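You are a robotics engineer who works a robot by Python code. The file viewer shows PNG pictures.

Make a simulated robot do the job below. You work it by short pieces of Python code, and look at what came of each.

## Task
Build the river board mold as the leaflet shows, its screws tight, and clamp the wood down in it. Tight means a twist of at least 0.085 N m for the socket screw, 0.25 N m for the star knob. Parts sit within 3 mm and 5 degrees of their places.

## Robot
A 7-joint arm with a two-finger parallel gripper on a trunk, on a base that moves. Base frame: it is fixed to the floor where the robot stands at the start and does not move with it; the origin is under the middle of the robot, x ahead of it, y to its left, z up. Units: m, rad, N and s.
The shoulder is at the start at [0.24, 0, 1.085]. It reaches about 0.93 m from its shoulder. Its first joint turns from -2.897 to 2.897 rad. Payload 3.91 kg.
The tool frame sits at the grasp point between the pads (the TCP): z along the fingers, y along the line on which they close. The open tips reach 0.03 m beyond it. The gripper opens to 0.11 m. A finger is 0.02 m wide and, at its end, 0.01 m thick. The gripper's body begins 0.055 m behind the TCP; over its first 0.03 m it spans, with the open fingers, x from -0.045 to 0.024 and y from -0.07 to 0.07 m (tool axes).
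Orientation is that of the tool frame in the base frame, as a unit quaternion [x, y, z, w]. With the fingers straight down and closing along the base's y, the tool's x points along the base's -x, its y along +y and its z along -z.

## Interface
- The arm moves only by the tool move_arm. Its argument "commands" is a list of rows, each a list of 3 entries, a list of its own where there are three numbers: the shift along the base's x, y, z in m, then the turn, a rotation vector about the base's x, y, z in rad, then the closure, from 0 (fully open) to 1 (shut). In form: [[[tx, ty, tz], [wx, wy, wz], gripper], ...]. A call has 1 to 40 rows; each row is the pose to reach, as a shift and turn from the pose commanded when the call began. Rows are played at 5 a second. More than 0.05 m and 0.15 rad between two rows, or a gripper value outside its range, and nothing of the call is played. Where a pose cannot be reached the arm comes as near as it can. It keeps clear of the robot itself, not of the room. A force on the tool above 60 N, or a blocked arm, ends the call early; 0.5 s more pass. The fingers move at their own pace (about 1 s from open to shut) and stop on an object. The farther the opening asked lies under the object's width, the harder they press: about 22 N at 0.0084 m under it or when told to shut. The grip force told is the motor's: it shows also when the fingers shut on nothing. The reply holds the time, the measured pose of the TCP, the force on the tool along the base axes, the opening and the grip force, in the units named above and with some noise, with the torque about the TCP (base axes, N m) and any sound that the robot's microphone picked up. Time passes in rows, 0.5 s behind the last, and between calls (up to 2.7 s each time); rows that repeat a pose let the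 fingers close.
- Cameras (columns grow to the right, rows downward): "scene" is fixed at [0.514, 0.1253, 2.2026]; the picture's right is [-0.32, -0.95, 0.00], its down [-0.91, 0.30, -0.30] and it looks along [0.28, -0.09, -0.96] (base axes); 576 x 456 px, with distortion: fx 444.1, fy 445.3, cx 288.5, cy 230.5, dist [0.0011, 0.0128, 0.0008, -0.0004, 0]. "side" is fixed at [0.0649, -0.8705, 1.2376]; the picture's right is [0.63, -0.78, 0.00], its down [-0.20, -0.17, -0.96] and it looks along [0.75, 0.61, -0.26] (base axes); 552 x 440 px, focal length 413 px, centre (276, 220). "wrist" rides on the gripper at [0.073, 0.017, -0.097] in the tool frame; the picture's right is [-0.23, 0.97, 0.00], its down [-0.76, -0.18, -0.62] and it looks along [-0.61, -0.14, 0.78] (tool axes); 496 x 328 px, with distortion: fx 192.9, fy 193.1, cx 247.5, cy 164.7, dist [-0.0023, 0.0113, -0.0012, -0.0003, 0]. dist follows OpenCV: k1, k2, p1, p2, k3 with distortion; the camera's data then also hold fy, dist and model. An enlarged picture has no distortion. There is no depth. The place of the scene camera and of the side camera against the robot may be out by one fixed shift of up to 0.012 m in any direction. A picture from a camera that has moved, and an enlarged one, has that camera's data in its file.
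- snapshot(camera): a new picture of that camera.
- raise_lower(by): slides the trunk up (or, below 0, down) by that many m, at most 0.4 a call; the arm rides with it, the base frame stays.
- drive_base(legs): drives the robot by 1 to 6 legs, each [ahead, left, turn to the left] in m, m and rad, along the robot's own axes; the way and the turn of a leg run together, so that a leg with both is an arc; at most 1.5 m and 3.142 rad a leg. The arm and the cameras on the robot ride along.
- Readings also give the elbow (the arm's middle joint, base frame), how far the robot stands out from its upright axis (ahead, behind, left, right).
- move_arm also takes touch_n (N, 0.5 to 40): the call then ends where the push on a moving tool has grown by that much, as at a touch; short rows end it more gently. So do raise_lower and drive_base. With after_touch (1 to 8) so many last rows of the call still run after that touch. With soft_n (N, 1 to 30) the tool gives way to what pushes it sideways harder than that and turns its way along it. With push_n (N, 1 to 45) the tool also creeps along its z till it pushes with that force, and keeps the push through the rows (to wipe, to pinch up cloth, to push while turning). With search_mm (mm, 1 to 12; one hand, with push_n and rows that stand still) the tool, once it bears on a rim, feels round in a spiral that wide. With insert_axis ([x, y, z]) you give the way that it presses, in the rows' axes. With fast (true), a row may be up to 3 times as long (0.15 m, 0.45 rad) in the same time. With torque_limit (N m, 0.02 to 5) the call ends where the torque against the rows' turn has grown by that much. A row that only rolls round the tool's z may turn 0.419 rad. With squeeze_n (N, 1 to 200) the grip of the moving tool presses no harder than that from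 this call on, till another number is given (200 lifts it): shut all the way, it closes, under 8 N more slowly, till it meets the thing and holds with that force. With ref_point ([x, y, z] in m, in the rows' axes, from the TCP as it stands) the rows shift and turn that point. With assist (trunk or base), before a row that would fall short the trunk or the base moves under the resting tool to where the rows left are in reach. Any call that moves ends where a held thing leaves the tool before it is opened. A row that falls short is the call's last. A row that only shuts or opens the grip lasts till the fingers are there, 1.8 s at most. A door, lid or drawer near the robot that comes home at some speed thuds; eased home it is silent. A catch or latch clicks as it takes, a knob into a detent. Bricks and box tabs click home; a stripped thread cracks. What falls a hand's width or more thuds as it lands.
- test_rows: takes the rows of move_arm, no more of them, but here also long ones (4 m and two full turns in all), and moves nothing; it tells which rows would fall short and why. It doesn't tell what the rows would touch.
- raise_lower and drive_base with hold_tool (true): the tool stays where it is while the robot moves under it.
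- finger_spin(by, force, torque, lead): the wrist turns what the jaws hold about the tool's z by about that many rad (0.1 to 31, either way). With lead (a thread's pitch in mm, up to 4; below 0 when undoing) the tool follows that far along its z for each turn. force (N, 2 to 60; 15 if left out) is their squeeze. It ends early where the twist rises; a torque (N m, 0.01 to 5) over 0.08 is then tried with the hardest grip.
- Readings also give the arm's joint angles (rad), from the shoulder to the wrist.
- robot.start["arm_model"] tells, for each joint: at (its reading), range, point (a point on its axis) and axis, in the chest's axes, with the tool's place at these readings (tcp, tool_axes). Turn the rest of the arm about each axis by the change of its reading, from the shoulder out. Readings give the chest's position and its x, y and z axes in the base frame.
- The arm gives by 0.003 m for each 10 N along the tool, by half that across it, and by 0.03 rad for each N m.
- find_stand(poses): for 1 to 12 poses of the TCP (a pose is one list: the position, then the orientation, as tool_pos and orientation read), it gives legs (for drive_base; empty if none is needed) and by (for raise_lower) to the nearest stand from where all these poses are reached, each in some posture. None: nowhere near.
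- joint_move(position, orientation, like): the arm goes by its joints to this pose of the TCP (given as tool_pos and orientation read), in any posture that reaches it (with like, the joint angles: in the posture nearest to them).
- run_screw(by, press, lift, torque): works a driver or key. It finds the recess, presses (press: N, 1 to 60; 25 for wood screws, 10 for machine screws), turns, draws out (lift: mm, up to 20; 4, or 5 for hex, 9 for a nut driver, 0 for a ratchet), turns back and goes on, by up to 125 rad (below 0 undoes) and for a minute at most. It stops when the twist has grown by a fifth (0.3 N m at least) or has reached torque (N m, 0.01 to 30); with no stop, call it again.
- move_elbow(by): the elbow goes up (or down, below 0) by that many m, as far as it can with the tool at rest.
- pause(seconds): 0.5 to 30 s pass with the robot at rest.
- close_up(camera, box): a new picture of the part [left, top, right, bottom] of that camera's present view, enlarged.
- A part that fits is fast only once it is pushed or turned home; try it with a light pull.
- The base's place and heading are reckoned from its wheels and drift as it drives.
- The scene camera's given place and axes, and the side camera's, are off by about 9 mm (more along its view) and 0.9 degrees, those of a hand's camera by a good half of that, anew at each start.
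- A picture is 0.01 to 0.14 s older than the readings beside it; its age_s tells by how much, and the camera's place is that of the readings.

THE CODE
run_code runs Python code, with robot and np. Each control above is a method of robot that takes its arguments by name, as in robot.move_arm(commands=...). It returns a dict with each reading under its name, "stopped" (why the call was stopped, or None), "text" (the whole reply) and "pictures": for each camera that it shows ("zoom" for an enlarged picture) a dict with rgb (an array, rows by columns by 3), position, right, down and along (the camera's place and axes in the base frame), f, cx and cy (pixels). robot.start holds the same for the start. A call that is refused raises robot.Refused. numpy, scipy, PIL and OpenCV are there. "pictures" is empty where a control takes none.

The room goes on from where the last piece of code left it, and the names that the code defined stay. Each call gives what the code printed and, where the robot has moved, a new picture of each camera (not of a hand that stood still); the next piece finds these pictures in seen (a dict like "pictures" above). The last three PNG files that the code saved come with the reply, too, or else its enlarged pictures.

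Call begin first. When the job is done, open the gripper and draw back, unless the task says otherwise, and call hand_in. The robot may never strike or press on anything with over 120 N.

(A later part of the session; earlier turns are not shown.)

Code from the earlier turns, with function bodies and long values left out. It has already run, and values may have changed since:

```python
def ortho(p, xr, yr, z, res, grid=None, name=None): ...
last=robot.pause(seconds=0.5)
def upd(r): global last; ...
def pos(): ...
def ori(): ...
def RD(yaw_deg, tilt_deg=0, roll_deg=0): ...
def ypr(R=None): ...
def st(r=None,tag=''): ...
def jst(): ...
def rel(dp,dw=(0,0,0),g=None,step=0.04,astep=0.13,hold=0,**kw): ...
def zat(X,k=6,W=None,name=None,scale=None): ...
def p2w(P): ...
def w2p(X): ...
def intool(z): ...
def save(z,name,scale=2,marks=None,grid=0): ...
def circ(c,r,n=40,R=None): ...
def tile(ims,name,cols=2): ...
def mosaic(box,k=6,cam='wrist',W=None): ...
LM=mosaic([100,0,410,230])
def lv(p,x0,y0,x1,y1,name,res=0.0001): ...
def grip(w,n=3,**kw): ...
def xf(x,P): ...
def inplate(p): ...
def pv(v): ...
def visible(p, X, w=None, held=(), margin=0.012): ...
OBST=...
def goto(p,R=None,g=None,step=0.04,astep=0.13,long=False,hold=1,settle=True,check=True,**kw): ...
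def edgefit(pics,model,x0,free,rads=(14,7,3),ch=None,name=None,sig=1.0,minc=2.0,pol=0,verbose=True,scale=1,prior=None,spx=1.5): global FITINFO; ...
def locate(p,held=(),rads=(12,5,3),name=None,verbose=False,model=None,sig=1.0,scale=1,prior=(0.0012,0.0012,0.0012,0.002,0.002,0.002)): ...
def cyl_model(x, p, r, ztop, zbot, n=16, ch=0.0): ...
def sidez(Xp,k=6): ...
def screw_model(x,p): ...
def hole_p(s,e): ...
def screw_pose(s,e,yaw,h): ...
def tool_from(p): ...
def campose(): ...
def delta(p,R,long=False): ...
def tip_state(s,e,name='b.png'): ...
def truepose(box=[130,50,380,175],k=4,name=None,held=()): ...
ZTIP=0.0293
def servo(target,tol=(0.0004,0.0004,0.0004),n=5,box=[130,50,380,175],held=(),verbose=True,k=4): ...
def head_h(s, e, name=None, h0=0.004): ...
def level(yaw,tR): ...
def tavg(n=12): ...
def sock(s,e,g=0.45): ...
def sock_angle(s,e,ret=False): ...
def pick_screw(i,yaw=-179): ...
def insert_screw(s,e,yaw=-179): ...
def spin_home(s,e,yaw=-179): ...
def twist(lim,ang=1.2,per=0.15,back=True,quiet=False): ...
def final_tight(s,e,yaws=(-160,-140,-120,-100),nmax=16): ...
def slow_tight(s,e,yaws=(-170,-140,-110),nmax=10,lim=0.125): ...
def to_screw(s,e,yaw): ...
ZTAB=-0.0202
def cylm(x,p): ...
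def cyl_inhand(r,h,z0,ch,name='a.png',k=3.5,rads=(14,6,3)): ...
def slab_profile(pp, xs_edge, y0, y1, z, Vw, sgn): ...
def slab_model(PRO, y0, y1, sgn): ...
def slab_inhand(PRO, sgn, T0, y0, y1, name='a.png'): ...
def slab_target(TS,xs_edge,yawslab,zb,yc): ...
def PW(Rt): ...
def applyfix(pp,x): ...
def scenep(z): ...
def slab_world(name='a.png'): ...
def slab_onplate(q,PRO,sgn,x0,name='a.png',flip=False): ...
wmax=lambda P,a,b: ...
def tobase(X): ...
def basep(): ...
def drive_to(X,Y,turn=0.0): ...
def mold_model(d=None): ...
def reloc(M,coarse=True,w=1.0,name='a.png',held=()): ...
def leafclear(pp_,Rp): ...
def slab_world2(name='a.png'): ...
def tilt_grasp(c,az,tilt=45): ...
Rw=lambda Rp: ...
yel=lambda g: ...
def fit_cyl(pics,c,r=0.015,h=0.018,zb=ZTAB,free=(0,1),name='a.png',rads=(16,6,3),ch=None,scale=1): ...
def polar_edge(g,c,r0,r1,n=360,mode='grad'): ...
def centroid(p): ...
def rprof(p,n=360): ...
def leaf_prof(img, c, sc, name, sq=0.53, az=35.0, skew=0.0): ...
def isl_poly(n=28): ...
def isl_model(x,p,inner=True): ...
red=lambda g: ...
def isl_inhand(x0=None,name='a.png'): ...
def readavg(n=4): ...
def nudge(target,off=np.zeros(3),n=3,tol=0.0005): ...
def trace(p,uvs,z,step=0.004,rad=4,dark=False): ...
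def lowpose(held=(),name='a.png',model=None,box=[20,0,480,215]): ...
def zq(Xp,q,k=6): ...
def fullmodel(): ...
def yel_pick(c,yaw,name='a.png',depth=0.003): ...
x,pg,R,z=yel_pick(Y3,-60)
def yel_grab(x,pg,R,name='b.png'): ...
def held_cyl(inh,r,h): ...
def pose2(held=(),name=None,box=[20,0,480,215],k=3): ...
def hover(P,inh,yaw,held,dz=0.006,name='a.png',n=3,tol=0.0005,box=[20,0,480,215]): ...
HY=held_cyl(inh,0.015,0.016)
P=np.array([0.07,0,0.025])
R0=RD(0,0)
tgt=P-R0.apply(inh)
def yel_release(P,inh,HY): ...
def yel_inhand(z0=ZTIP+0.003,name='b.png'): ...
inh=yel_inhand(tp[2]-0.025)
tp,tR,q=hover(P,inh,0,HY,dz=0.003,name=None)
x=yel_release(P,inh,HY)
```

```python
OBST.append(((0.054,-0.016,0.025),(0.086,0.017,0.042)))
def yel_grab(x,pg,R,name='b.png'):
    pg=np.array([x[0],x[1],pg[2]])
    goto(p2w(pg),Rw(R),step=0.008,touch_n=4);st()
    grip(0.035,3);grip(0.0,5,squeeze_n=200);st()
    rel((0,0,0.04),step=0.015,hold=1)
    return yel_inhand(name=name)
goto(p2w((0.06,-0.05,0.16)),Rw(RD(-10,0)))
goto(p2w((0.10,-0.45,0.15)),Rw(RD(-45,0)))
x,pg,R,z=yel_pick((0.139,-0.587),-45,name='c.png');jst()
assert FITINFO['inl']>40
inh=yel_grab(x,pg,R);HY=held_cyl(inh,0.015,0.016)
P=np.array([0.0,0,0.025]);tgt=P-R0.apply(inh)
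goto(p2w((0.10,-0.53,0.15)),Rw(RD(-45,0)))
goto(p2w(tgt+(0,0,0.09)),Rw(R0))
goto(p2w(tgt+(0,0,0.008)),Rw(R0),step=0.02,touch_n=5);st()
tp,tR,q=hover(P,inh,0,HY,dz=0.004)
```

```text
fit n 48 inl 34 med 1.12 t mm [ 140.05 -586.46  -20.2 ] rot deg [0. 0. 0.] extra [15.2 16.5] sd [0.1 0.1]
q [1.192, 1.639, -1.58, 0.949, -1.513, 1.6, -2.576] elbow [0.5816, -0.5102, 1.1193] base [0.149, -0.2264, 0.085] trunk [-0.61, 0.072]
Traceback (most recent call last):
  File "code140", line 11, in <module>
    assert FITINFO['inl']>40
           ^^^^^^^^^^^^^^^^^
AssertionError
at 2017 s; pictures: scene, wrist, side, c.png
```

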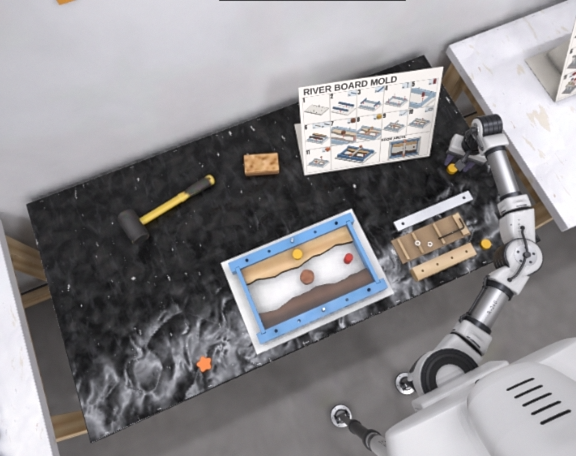

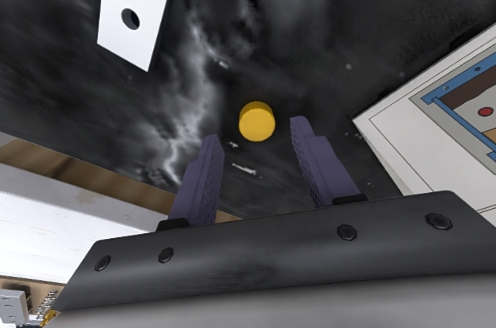

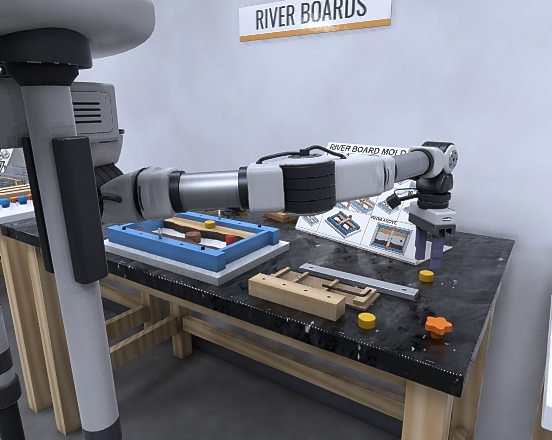

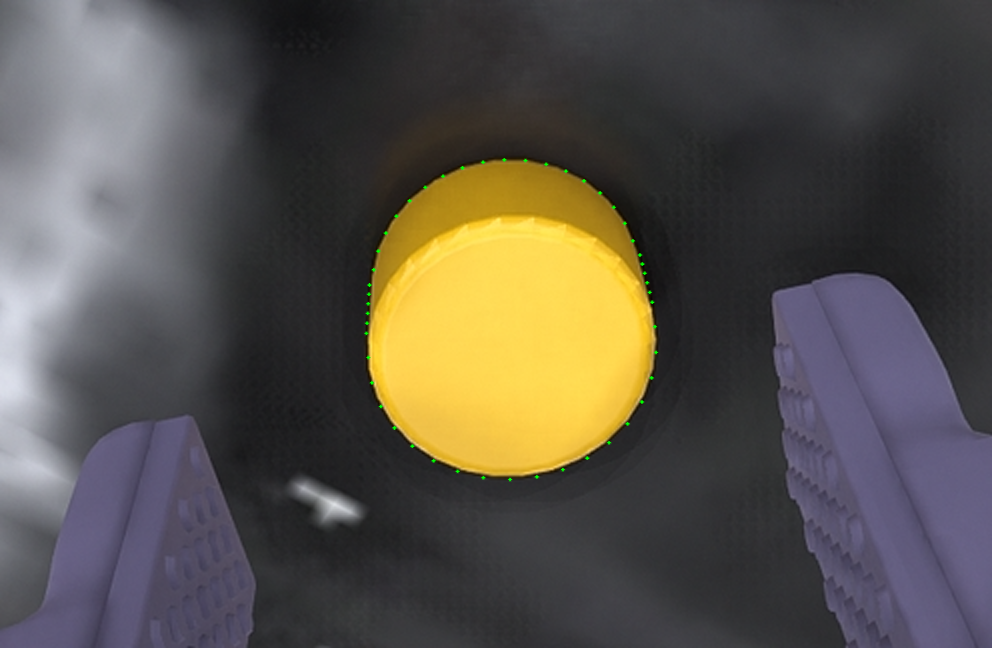

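```python
x=fit_cyl([z],x,h=0.0162,r=0.0152,free=(0,1,2),ch=yel,scale=2,name=None,rads=(10,4,3))
inh=yel_grab(x,pg,R);HY=held_cyl(inh,0.015,0.016)
P=np.array([0.0,0,0.025]);tgt=P-R0.apply(inh)
goto(p2w((0.10,-0.53,0.15)),Rw(RD(-45,0)))
goto(p2w(tgt+(0,0,0.09)),Rw(R0))
goto(p2w(tgt+(0,0,0.008)),Rw(R0),step=0.02,touch_n=5);st()
tp,tR,q=hover(P,inh,0,HY,dz=0.004)
```

```text
fit n 48 inl 48 med 0.25 t mm [ 140.46 -587.02  -21.88] rot deg [0. 0. 0.] extra [15.2 16.2] sd [0.17 0.2  0.51]
 t 2019.2 pos [0.9364, -0.5992, 0.8938] ypr [-41.22  -0.43  -0.16] F [-0.05, 0.39, 0.14] T [-0.01, 0.02, -0.02] open 0.0503 gf 0.1 | stop: None 
 t 2022.0 pos [0.9365, -0.5992, 0.894] ypr [-41.11  -0.36  -0.01] F [-0.19, -0.1, -0.05] T [0.01, -0.01, 0.02] open 0.0287 gf 22.3 | stop: None 
fit n 32 inl 32 med 0.25 t mm [ 0.17 -0.14 33.01] rot deg [180.   0.   0.] extra [15. 16.] sd [0.22 0.12 0.38]
 t 2032.8 pos [0.7557, -0.0236, 0.9461] ypr [ 3.67 -0.11  0.12] F [-0.09, -0.25, -0.31] T [-0.02, 0.0, 0.02] open 0.0287 gf 21.7 | stop: None 
  at [ 1.    0.74 32.89] [-0.22 -0.01  0.13] 70 / 74 [0.11 0.28 0.27]
  at [-0.31  0.23 28.88] [-0.22  0.03  0.15] 71 / 72 [0.09 0.28 0.21]
at 2034 s; pictures: scene, wrist, side, b.png, a.png
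```

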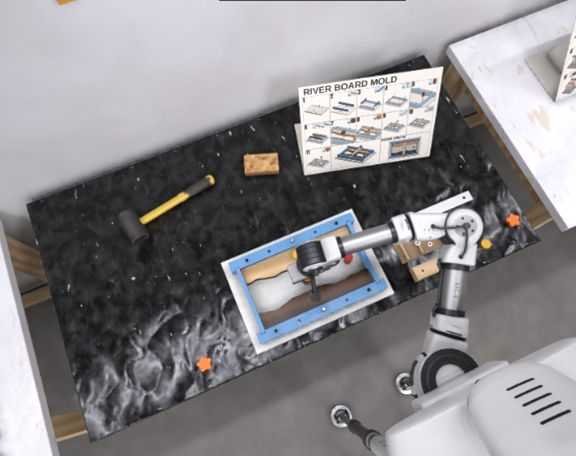

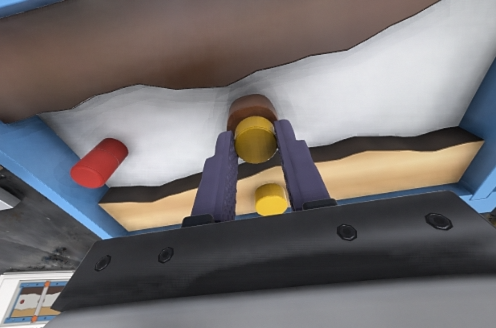

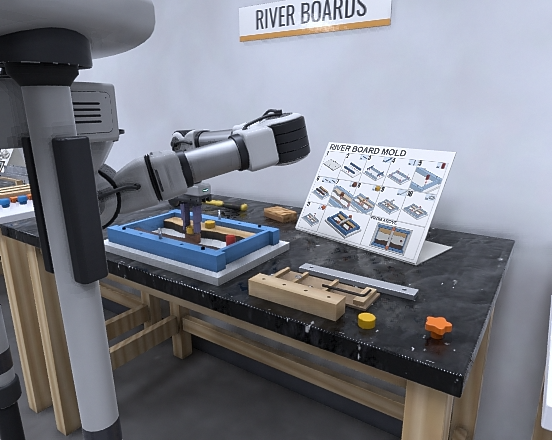

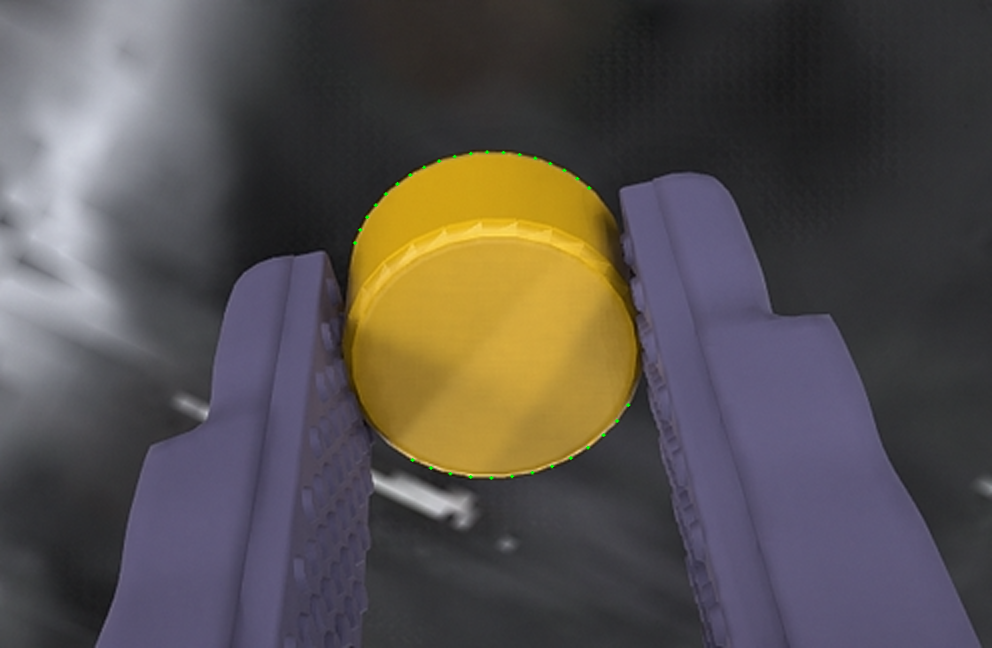

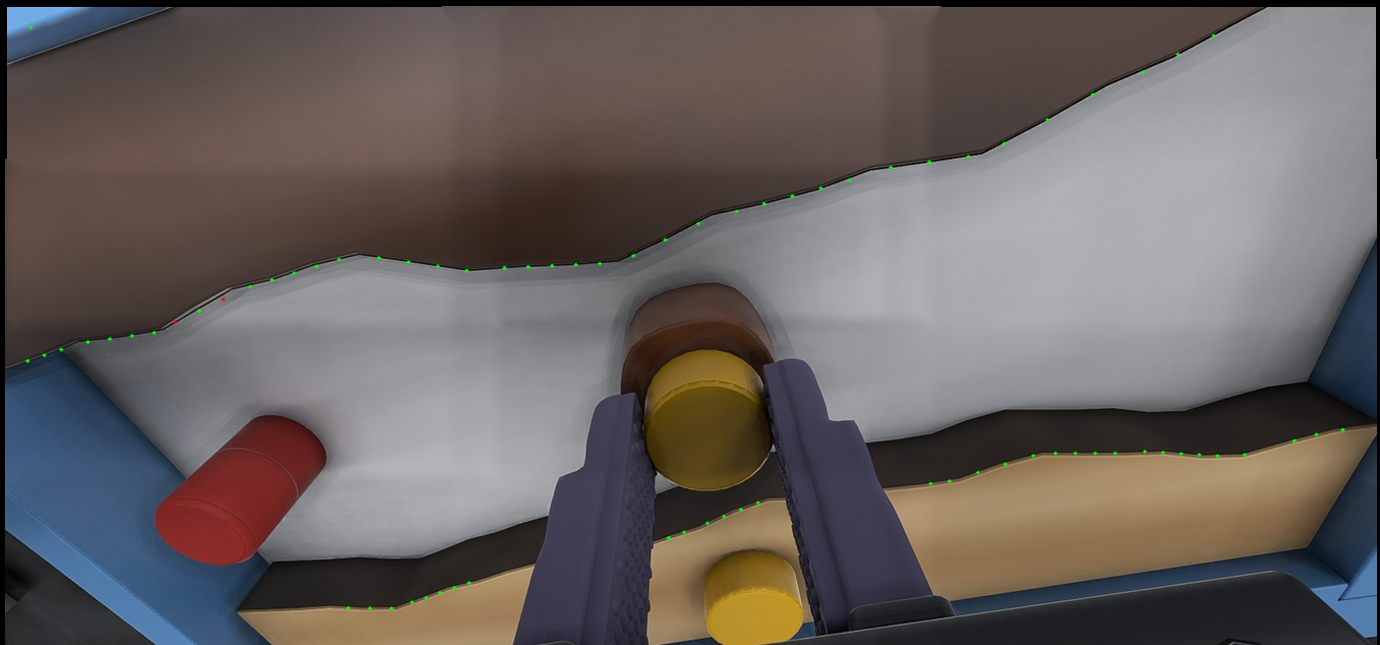

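```python
x=yel_release(P,inh,HY)
OBST.append(((-0.016,-0.016,0.025),(0.016,0.016,0.042)))
goto(p2w((0.0,-0.05,0.16)),Rw(RD(-15,0)))
goto(p2w((-0.02,-0.45,0.16)),Rw(RD(-80,0)));jst()
R=RD(-90,0);c1=np.array([-0.122,-0.552])
goto(p2w((c1[0],c1[1],0.085)),Rw(R),g=1-0.046/0.11);jst();print(w2p(last['elbow']))
z=inplate(zat(p2w((c1[0],c1[1],ZTAB+0.009)),3))
x=fit_cyl([z],c1,h=0.0162,r=0.0152,free=(0,1),ch=yel,scale=2,name='b.png',rads=(20,8,3))
```

```text
t 2035.3 pos [0.7549, -0.0251, 0.9394] ypr [ 3.67 -0.11  0.12] F [-0.1, -0.4, 1.3] T [0.0, 0.01, 0.03] open 0.0287 gf 22.2 | stop: stopped in row 5: the force on the tool changed by as much as was asked; the commanded pose now lies on the row's line, as far along as the tool got 
touch at [-0.25  0.02 26.19]
fit n 48 inl 48 med 0.19 t mm [-0.11 -0.29 25.  ] rot deg [0. 0. 0.] extra [15.18 16.  ] sd [0.09 0.08 0.06]
q [1.682, 1.836, -1.374, 1.862, -1.253, 1.677, -1.503] elbow [0.4146, -0.5505, 1.1993] base [0.149, -0.2264, 0.085] trunk [-0.61, 0.072]
q [1.976, 1.717, -1.482, 1.888, -1.401, 1.609, -1.625] elbow [0.313, -0.5551, 1.1509] base [0.149, -0.2264, 0.085] trunk [-0.61, 0.072]
[-0.4769 -0.5001  0.2699]
fit n 48 inl 47 med 0.28 t mm [-122.76 -553.65  -20.2 ] rot deg [0. 0. 0.] extra [15.2 16.2] sd [0.12 0.13]
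at 2046 s; pictures: scene, wrist, side, a.png, b.png
```

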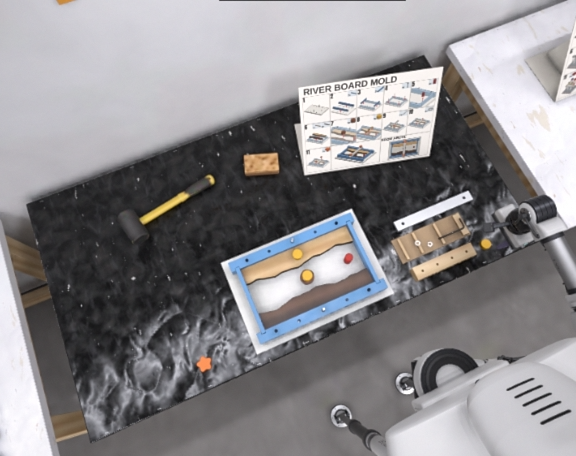

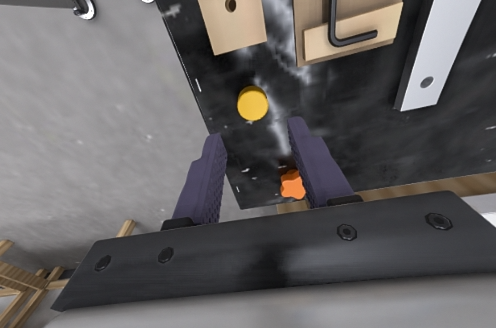

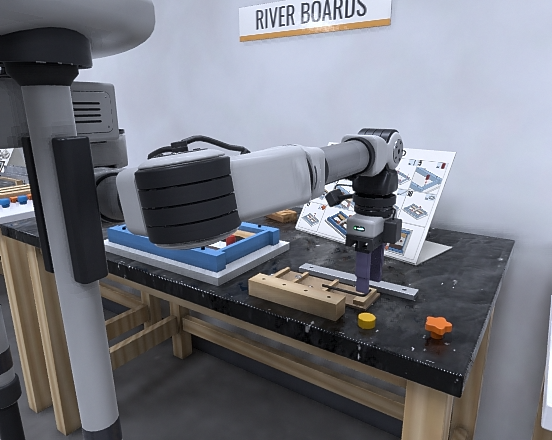

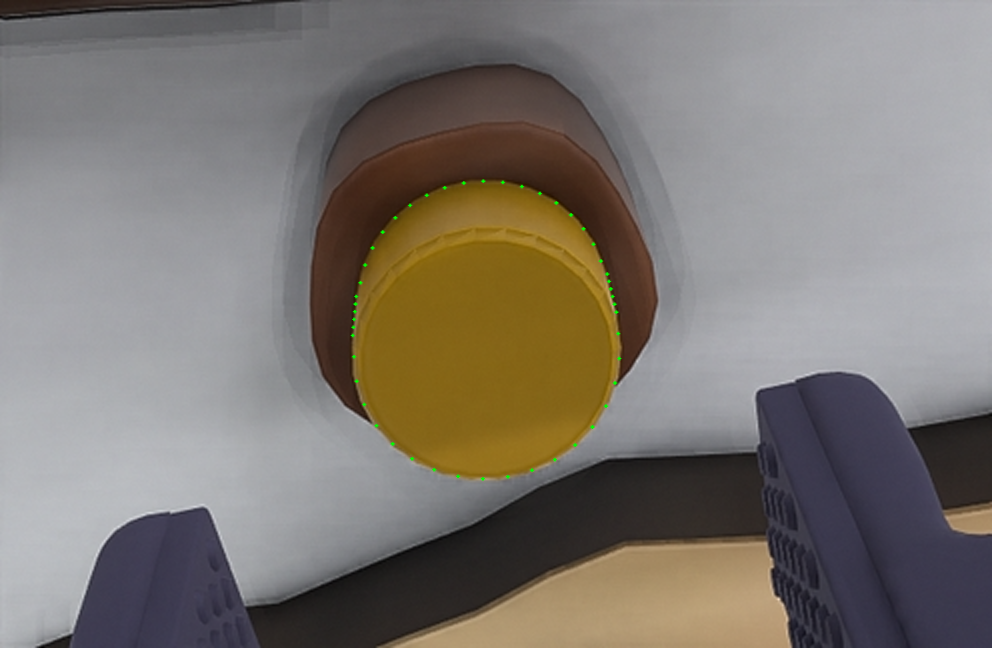

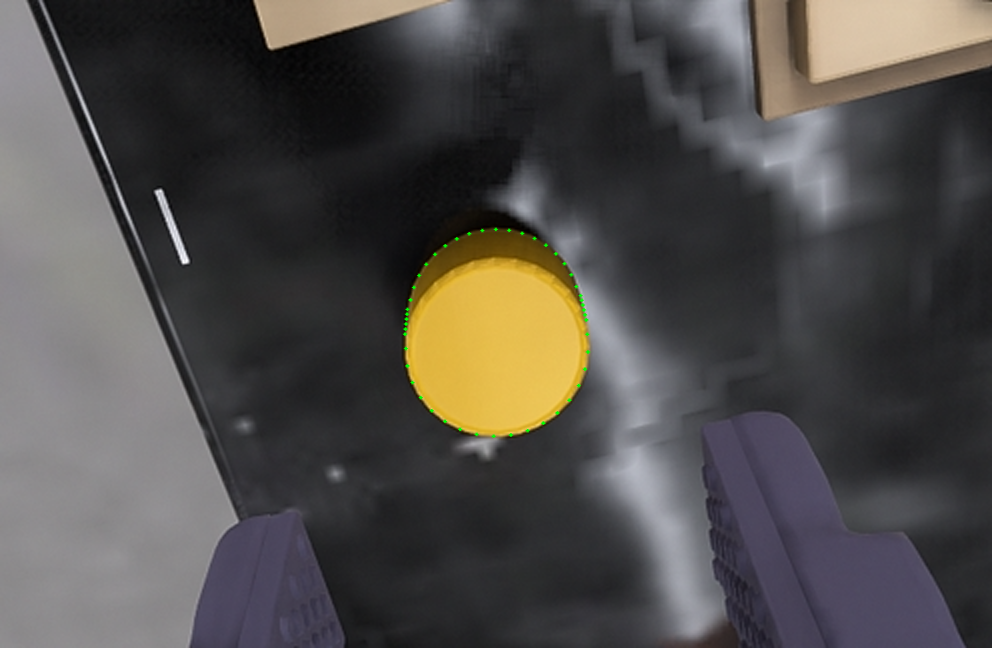

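```python
pg=np.array([x[0],x[1],ZTAB+ZTIP+0.003])
goto(p2w(pg+(0,0,0.03)),Rw(R),step=0.015,touch_n=5)
inh=yel_grab(x,pg,R);HY=held_cyl(inh,0.015,0.016)
P=np.array([-0.07,0,0.025]);tgt=P-R0.apply(inh)
goto(p2w((-0.10,-0.53,0.15)),Rw(RD(-85,0)))
goto(p2w((-0.02,-0.25,0.15)),Rw(RD(-40,0)))
goto(p2w(tgt+(0,0,0.09)),Rw(R0));jst()
goto(p2w(tgt+(0,0,0.008)),Rw(R0),step=0.02,touch_n=5);st()
tp,tR,q=hover(P,inh,0,HY,dz=0.004)
```

```text
t 2050.6 pos [0.669, -0.5851, 0.8928] ypr [-86.27  -0.08  -0.08] F [0.14, -0.16, -0.45] T [0.01, -0.02, 0.0] open 0.0465 gf 0.0 | stop: None 
 t 2053.4 pos [0.669, -0.5851, 0.8928] ypr [-86.27  -0.08  -0.08] F [0.08, 0.04, -0.1] T [0.0, -0.01, 0.0] open 0.0288 gf 21.7 | stop: None 
fit n 33 inl 33 med 0.22 t mm [ 0.43 -0.16 32.18] rot deg [180.   0.   0.] extra [15. 16.] sd [0.21 0.12 0.35]
q [0.763, 1.885, -1.288, 2.267, -1.154, 1.576, -1.571] elbow [0.6734, -0.3892, 1.2189] base [0.149, -0.2264, 0.085] trunk [-0.61, 0.072]
 t 2065.3 pos [0.6853, -0.0281, 0.9472] ypr [ 3.9  -0.34  0.13] F [0.03, 0.16, -0.17] T [0.0, -0.01, 0.01] open 0.0288 gf 22.4 | stop: None 
  at [-70.67   2.06  34.36] [ 0.04 -0.26  0.19] 150 / 157 [0.05 0.11 0.12]
  at [-70.19  -0.76  28.92] [ 0.02 -0.19  0.13] 149 / 155 [0.05 0.11 0.11]
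  at [-70.17  -0.76  28.96] [ 0.02 -0.19  0.14] 145 / 155 [0.05 0.11 0.11]
  at [-68.89  -0.22  28.9 ] [ 0.06 -0.25  0.23] 138 / 149 [0.05 0.11 0.11]
at 2068 s; pictures: scene, wrist, side, b.png, a.png
```

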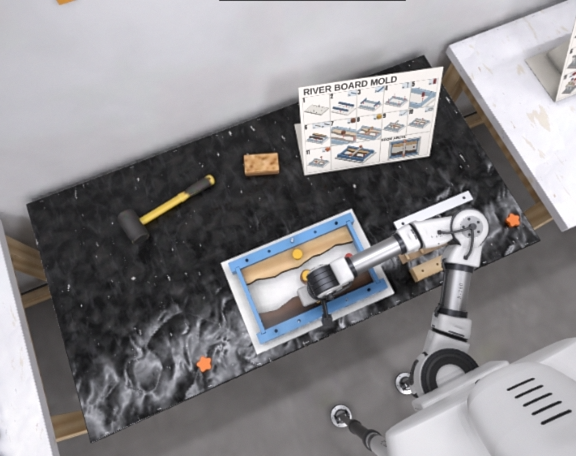

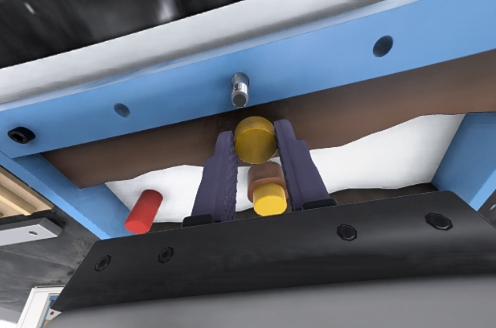

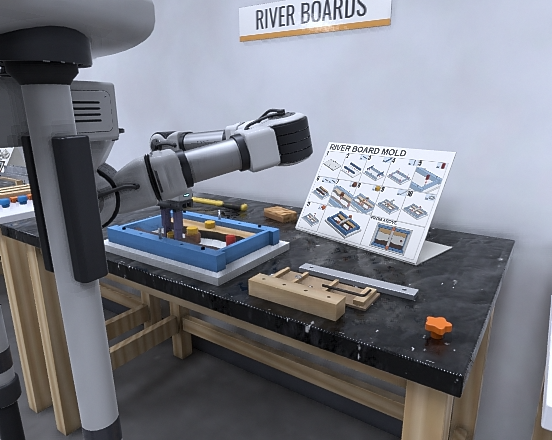

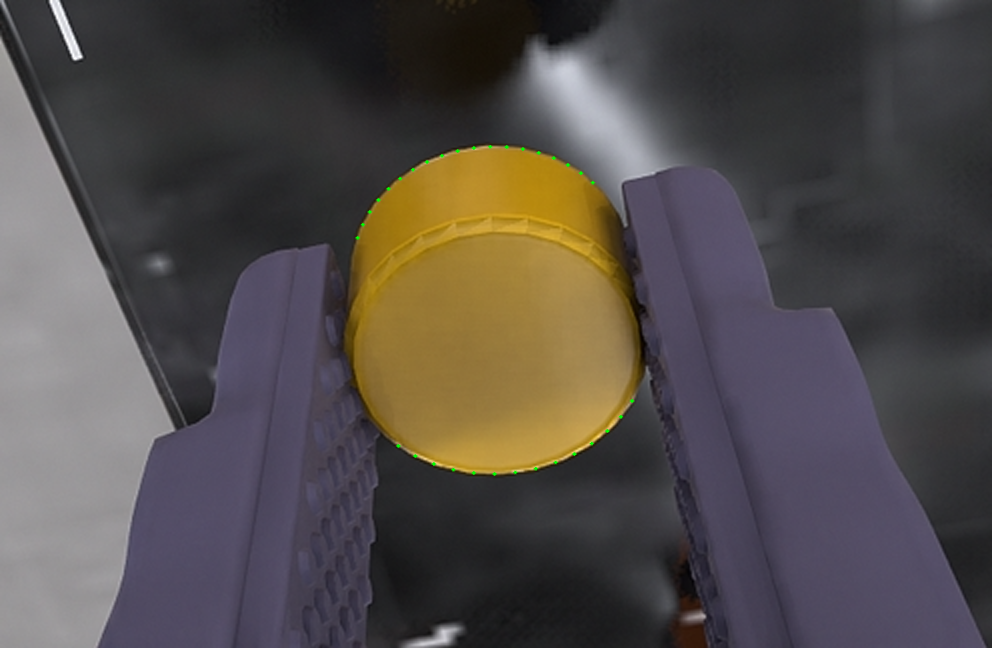

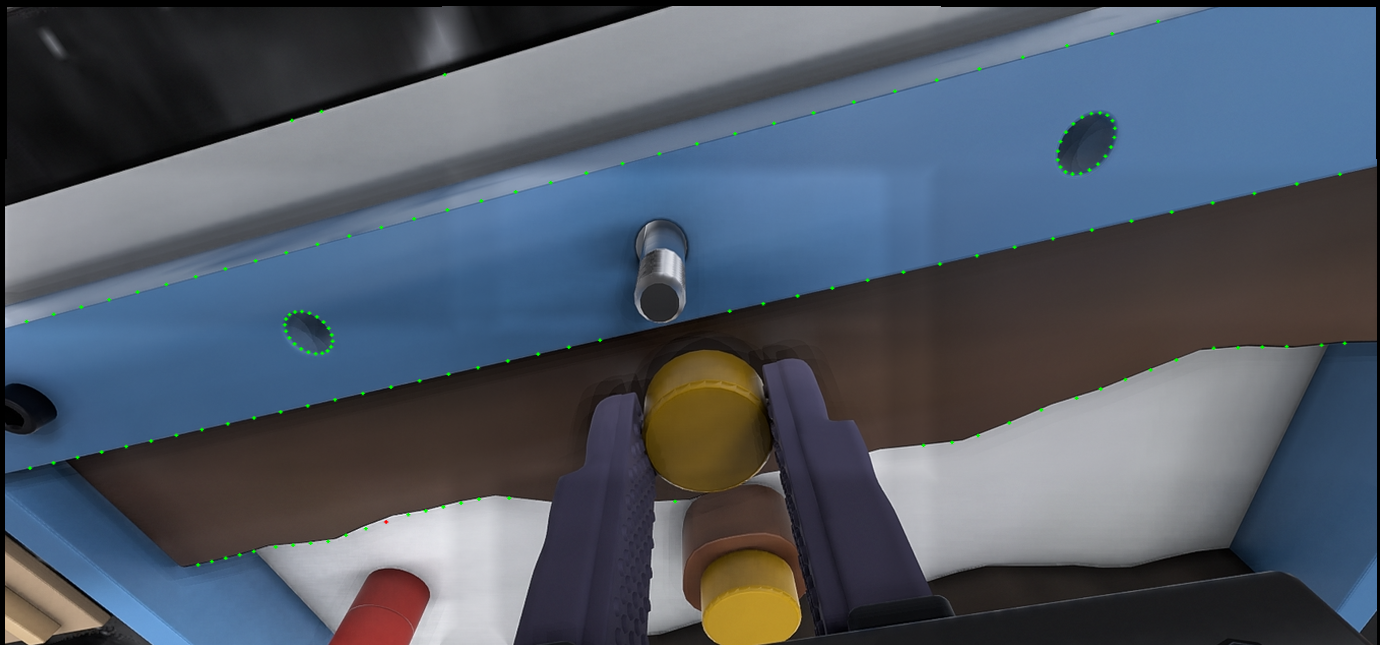

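```python
tp,tR,q=hover(P,inh,0,HY,dz=0.003,tol=0.0007,name=None)
x=yel_release(P,inh,HY)
OBST.append(((-0.086,-0.016,0.025),(-0.054,0.016,0.042)))
goto(p2w((0.0,0.0,0.19)),Rw(RD(0,-10)),g=0.0)
tp,tR,q=pose2(name=None,k=4);print(FITINFO)
ims=[]
for X in (-0.07,0,0.07):
    z=zq((X,0,0.035),q,6);sz=sidez((X,0,0.035))
    x=fit_cyl([z],(X,0),h=0.0162,r=0.0152,zb=0.025,free=(0,1),ch=yel,scale=1,name=None,rads=(20,8,3))
save(q,'b.png',scale=1)
save(sidez((0,0,0.04),4),'c.png',scale=3,marks=[circ((X,0,0.041),0.015) for X in (-0.07,0,0.07)]+[[(-0.11,0,0.068)],[(0.11,0,0.068)]])
```

```text
at [-68.88  -0.22  28.89] [ 0.06 -0.24  0.23] 139 / 150 [0.05 0.11 0.11]
  at [-70.14  -0.08  28.45] [ 0.01 -0.17  0.13] 140 / 151 [0.05 0.11 0.11]
 t 2070.9 pos [0.6859, -0.03, 0.9388] ypr [ 3.9  -0.34  0.13] F [0.7, -0.2, 0.2] T [0.02, 0.01, 0.0] open 0.0288 gf 22.1 | stop: stopped in row 4: the force on the tool changed by as much as was asked; the commanded pose now lies on the row's line, as far along as the tool got 
touch at [-70.09  -0.14  25.6 ]
fit n 48 inl 48 med 0.26 t mm [-69.75  -0.15  25.  ] rot deg [0. 0. 0.] extra [15.19 16.  ] sd [0.09 0.07 0.06]
{'n': 328, 'inl': 321, 'sd': array([0.0002, 0.0002, 0.0001, 0.0006, 0.0008, 0.0003])}
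fit n 48 inl 46 med 0.37 t mm [-70.21   0.06  25.  ] rot deg [0. 0. 0.] extra [15.2 16.2] sd [0.07 0.07]
fit n 48 inl 46 med 0.29 t mm [-0.31 -0.23 25.  ] rot deg [0. 0. 0.] extra [15.2 16.2] sd [0.08 0.08]
fit n 48 inl 47 med 0.55 t mm [69.78  0.78 25.  ] rot deg [0. 0. 0.] extra [15.2 16.2] sd [0.12 0.1 ]
at 2076 s; pictures: scene, wrist, side, a.png, b.png, c.png
```

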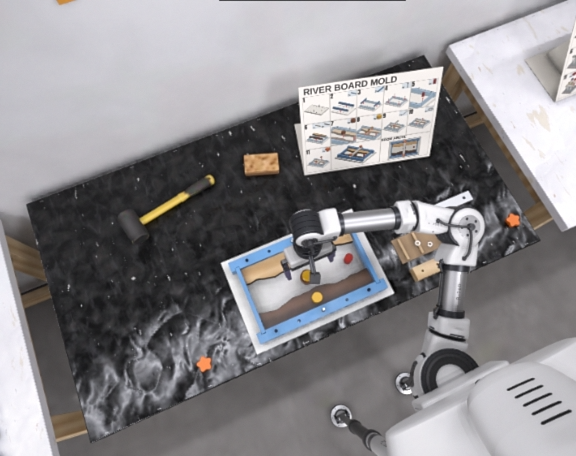

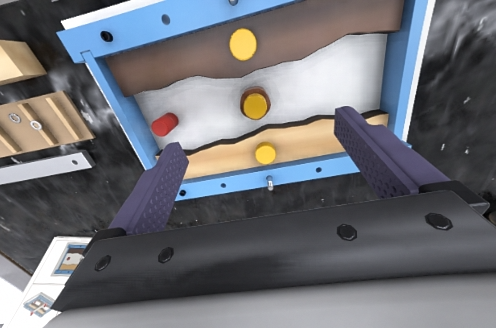

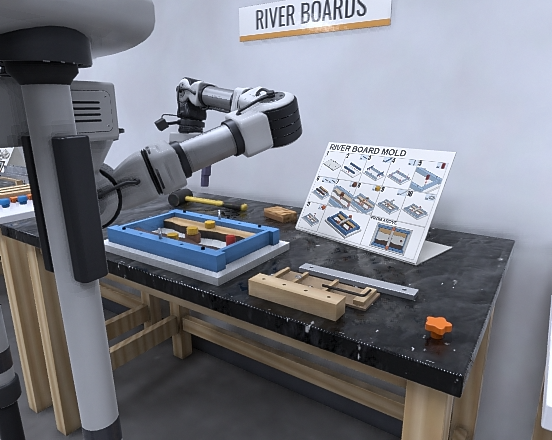

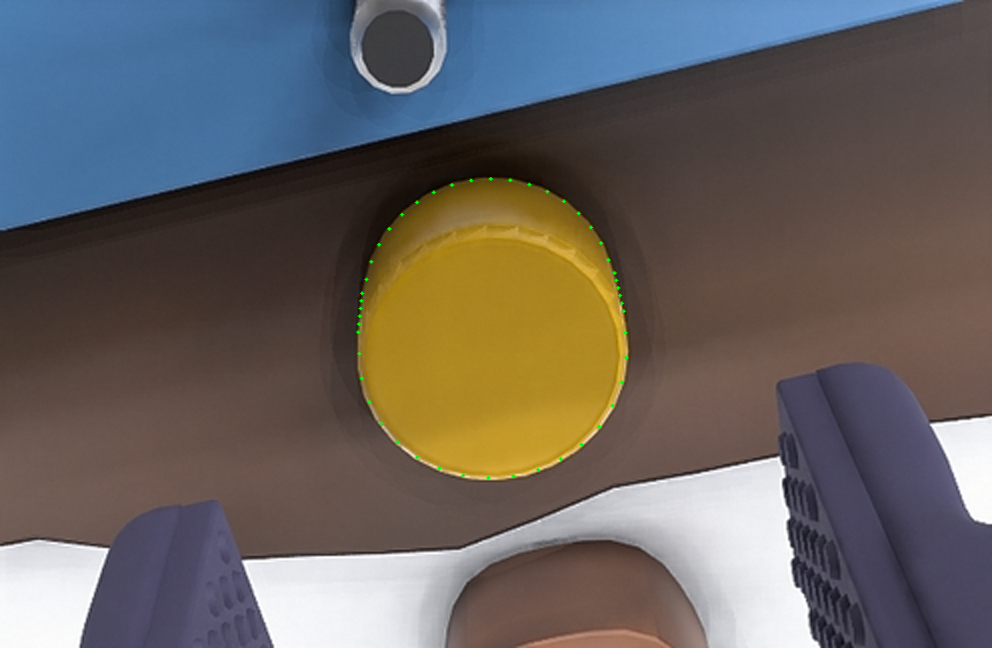

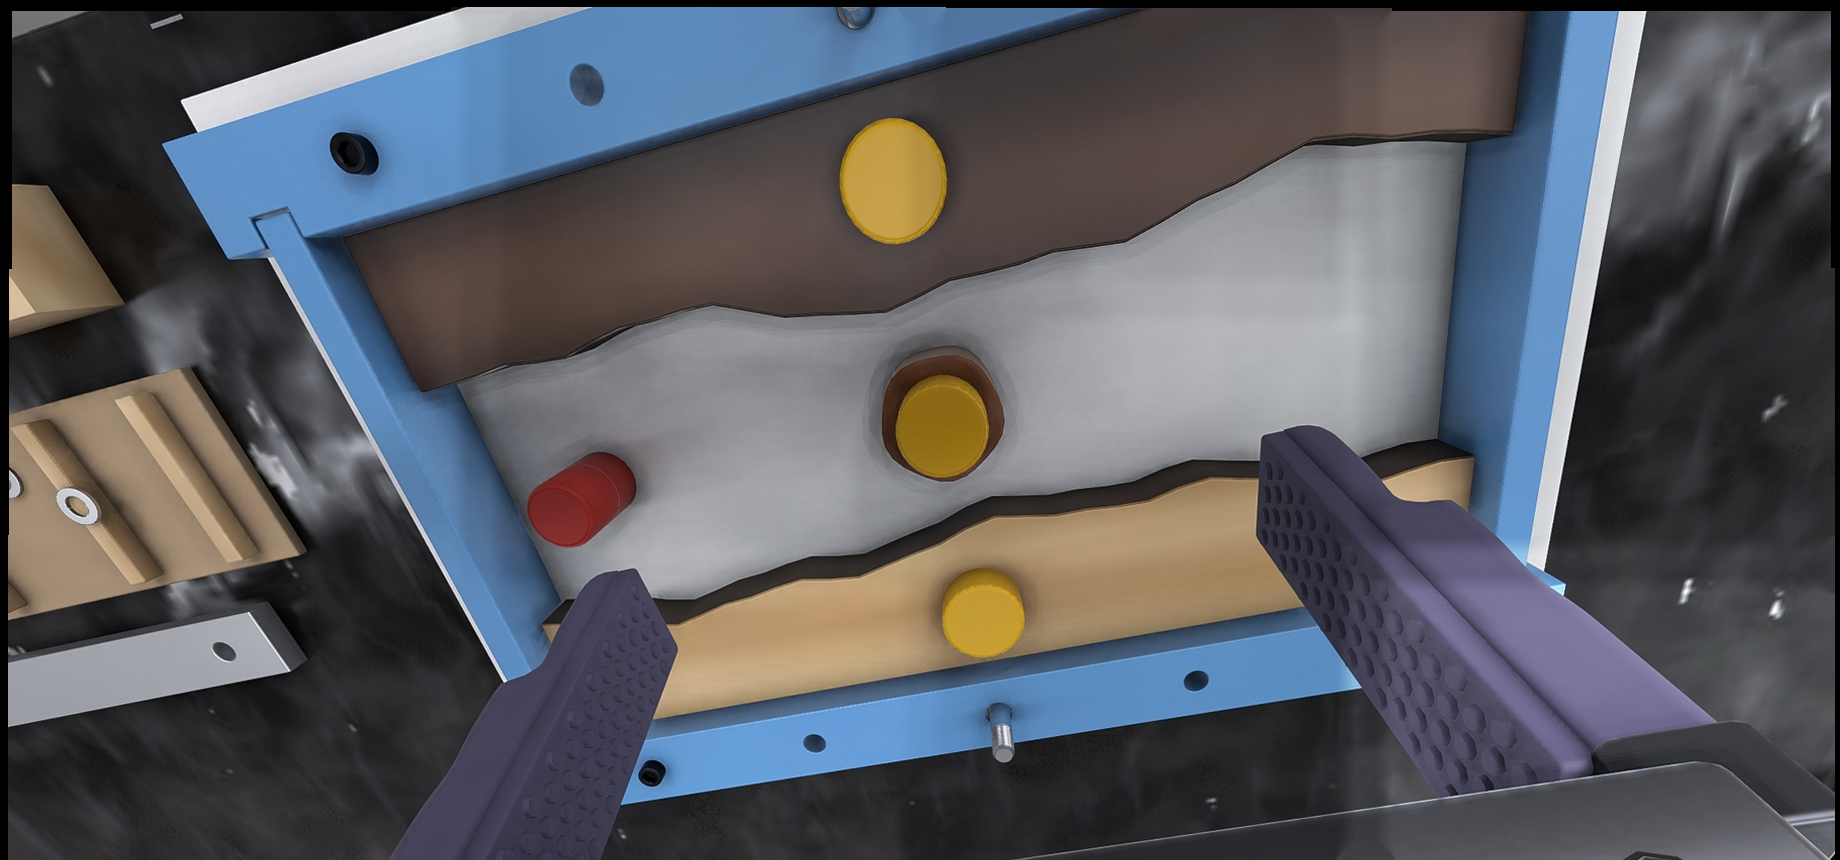

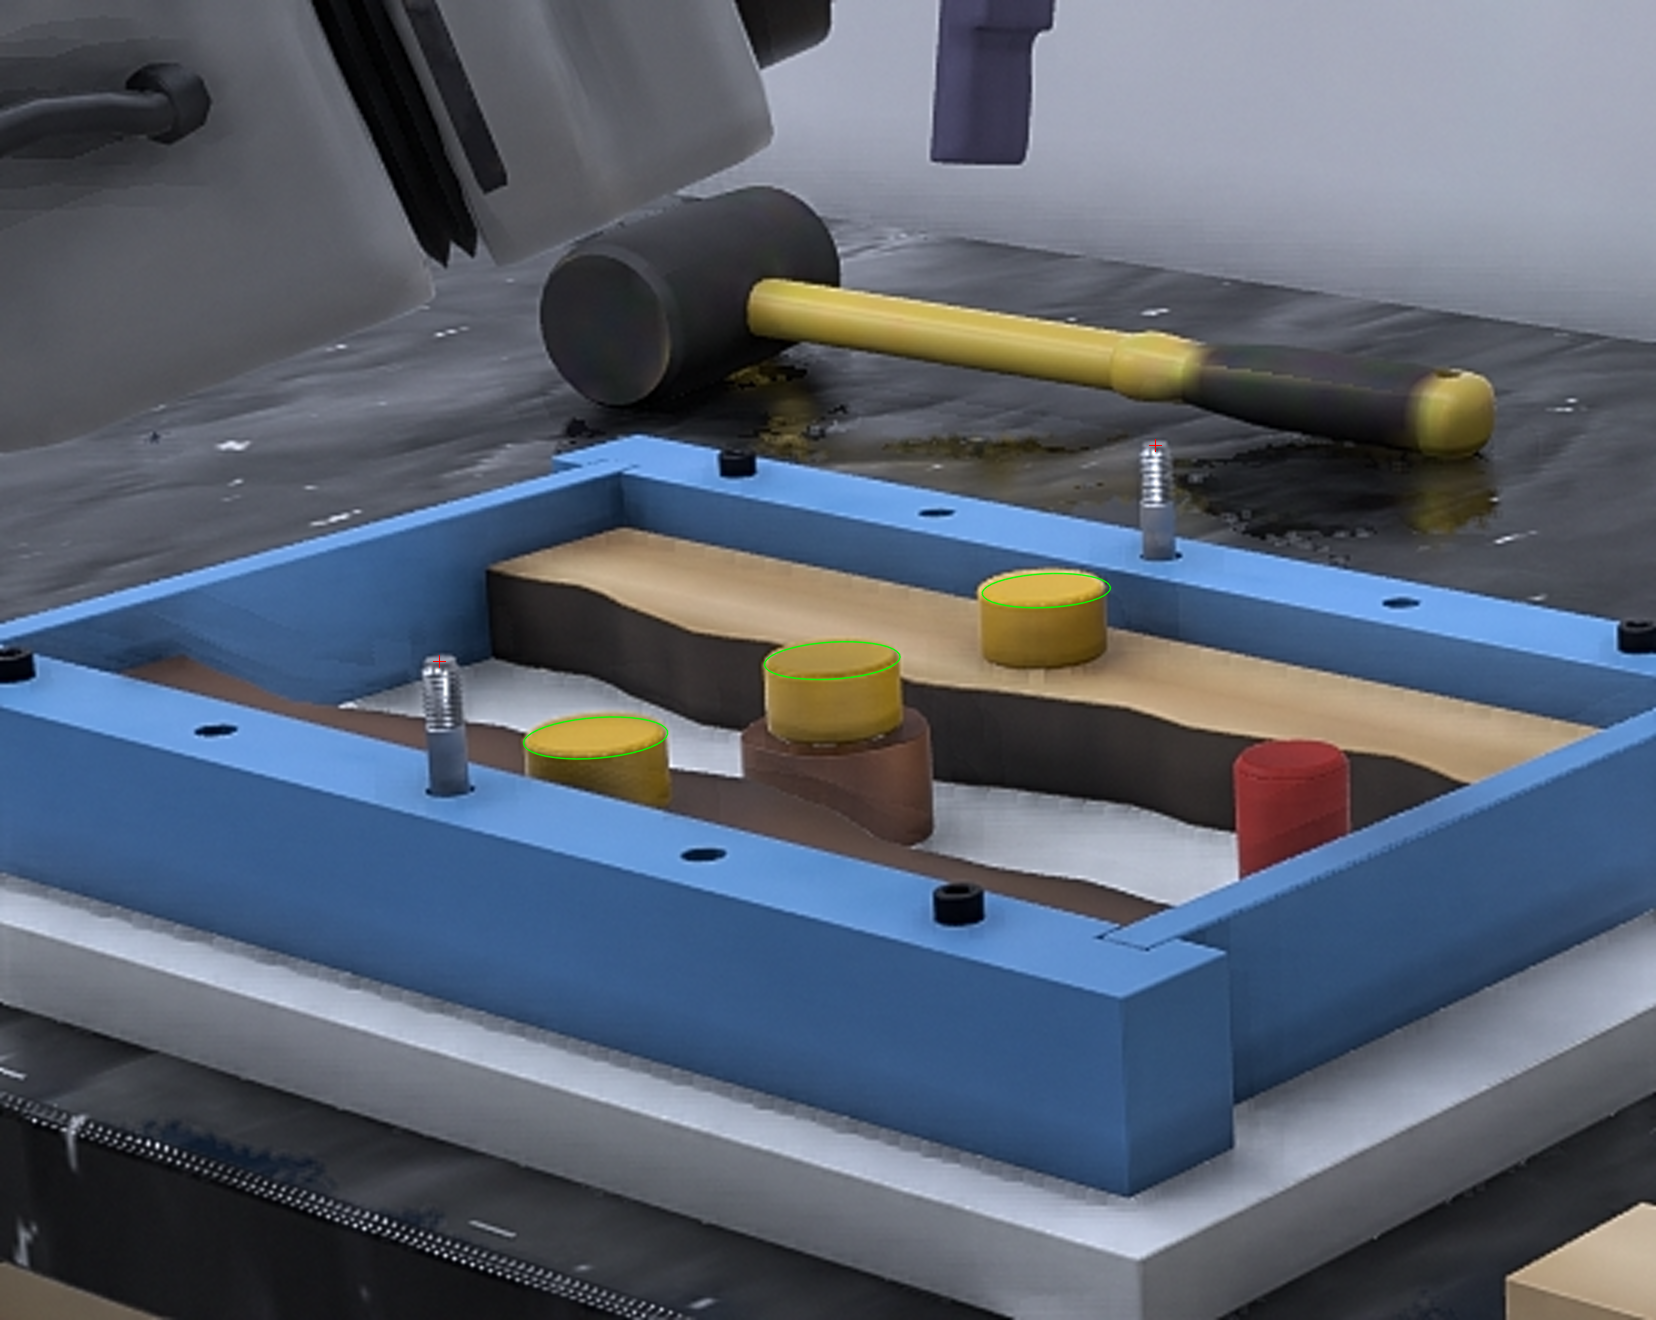

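```python
a=lv(LM,880,405,1420,700,None,0.00011);b=lv(LM,70,700,900,990,None,0.00017)
tile([a,b],'c.png',1)
goto(p2w((0.04,-0.30,0.17)),Rw(RD(-60,-5)))
goto(p2w((0.037,-0.45,0.17)),Rw(RD(-90,-15)));jst()
B1=inplate(mosaic([120,0,400,215],k=4))
ortho(B1,(-0.02,0.09),(-0.62,-0.30),-0.008,0.0002,grid=0.01,name='a.png');save(B1,'b.png',scale=1)
```

```text
q [1.524, 1.789, -1.393, 1.562, -1.087, 1.723, -1.435] elbow [0.4718, -0.5464, 1.1817] base [0.149, -0.2264, 0.085] trunk [-0.612, 0.071]
at 2081 s; pictures: scene, wrist, side, c.png, a.png, b.png
```

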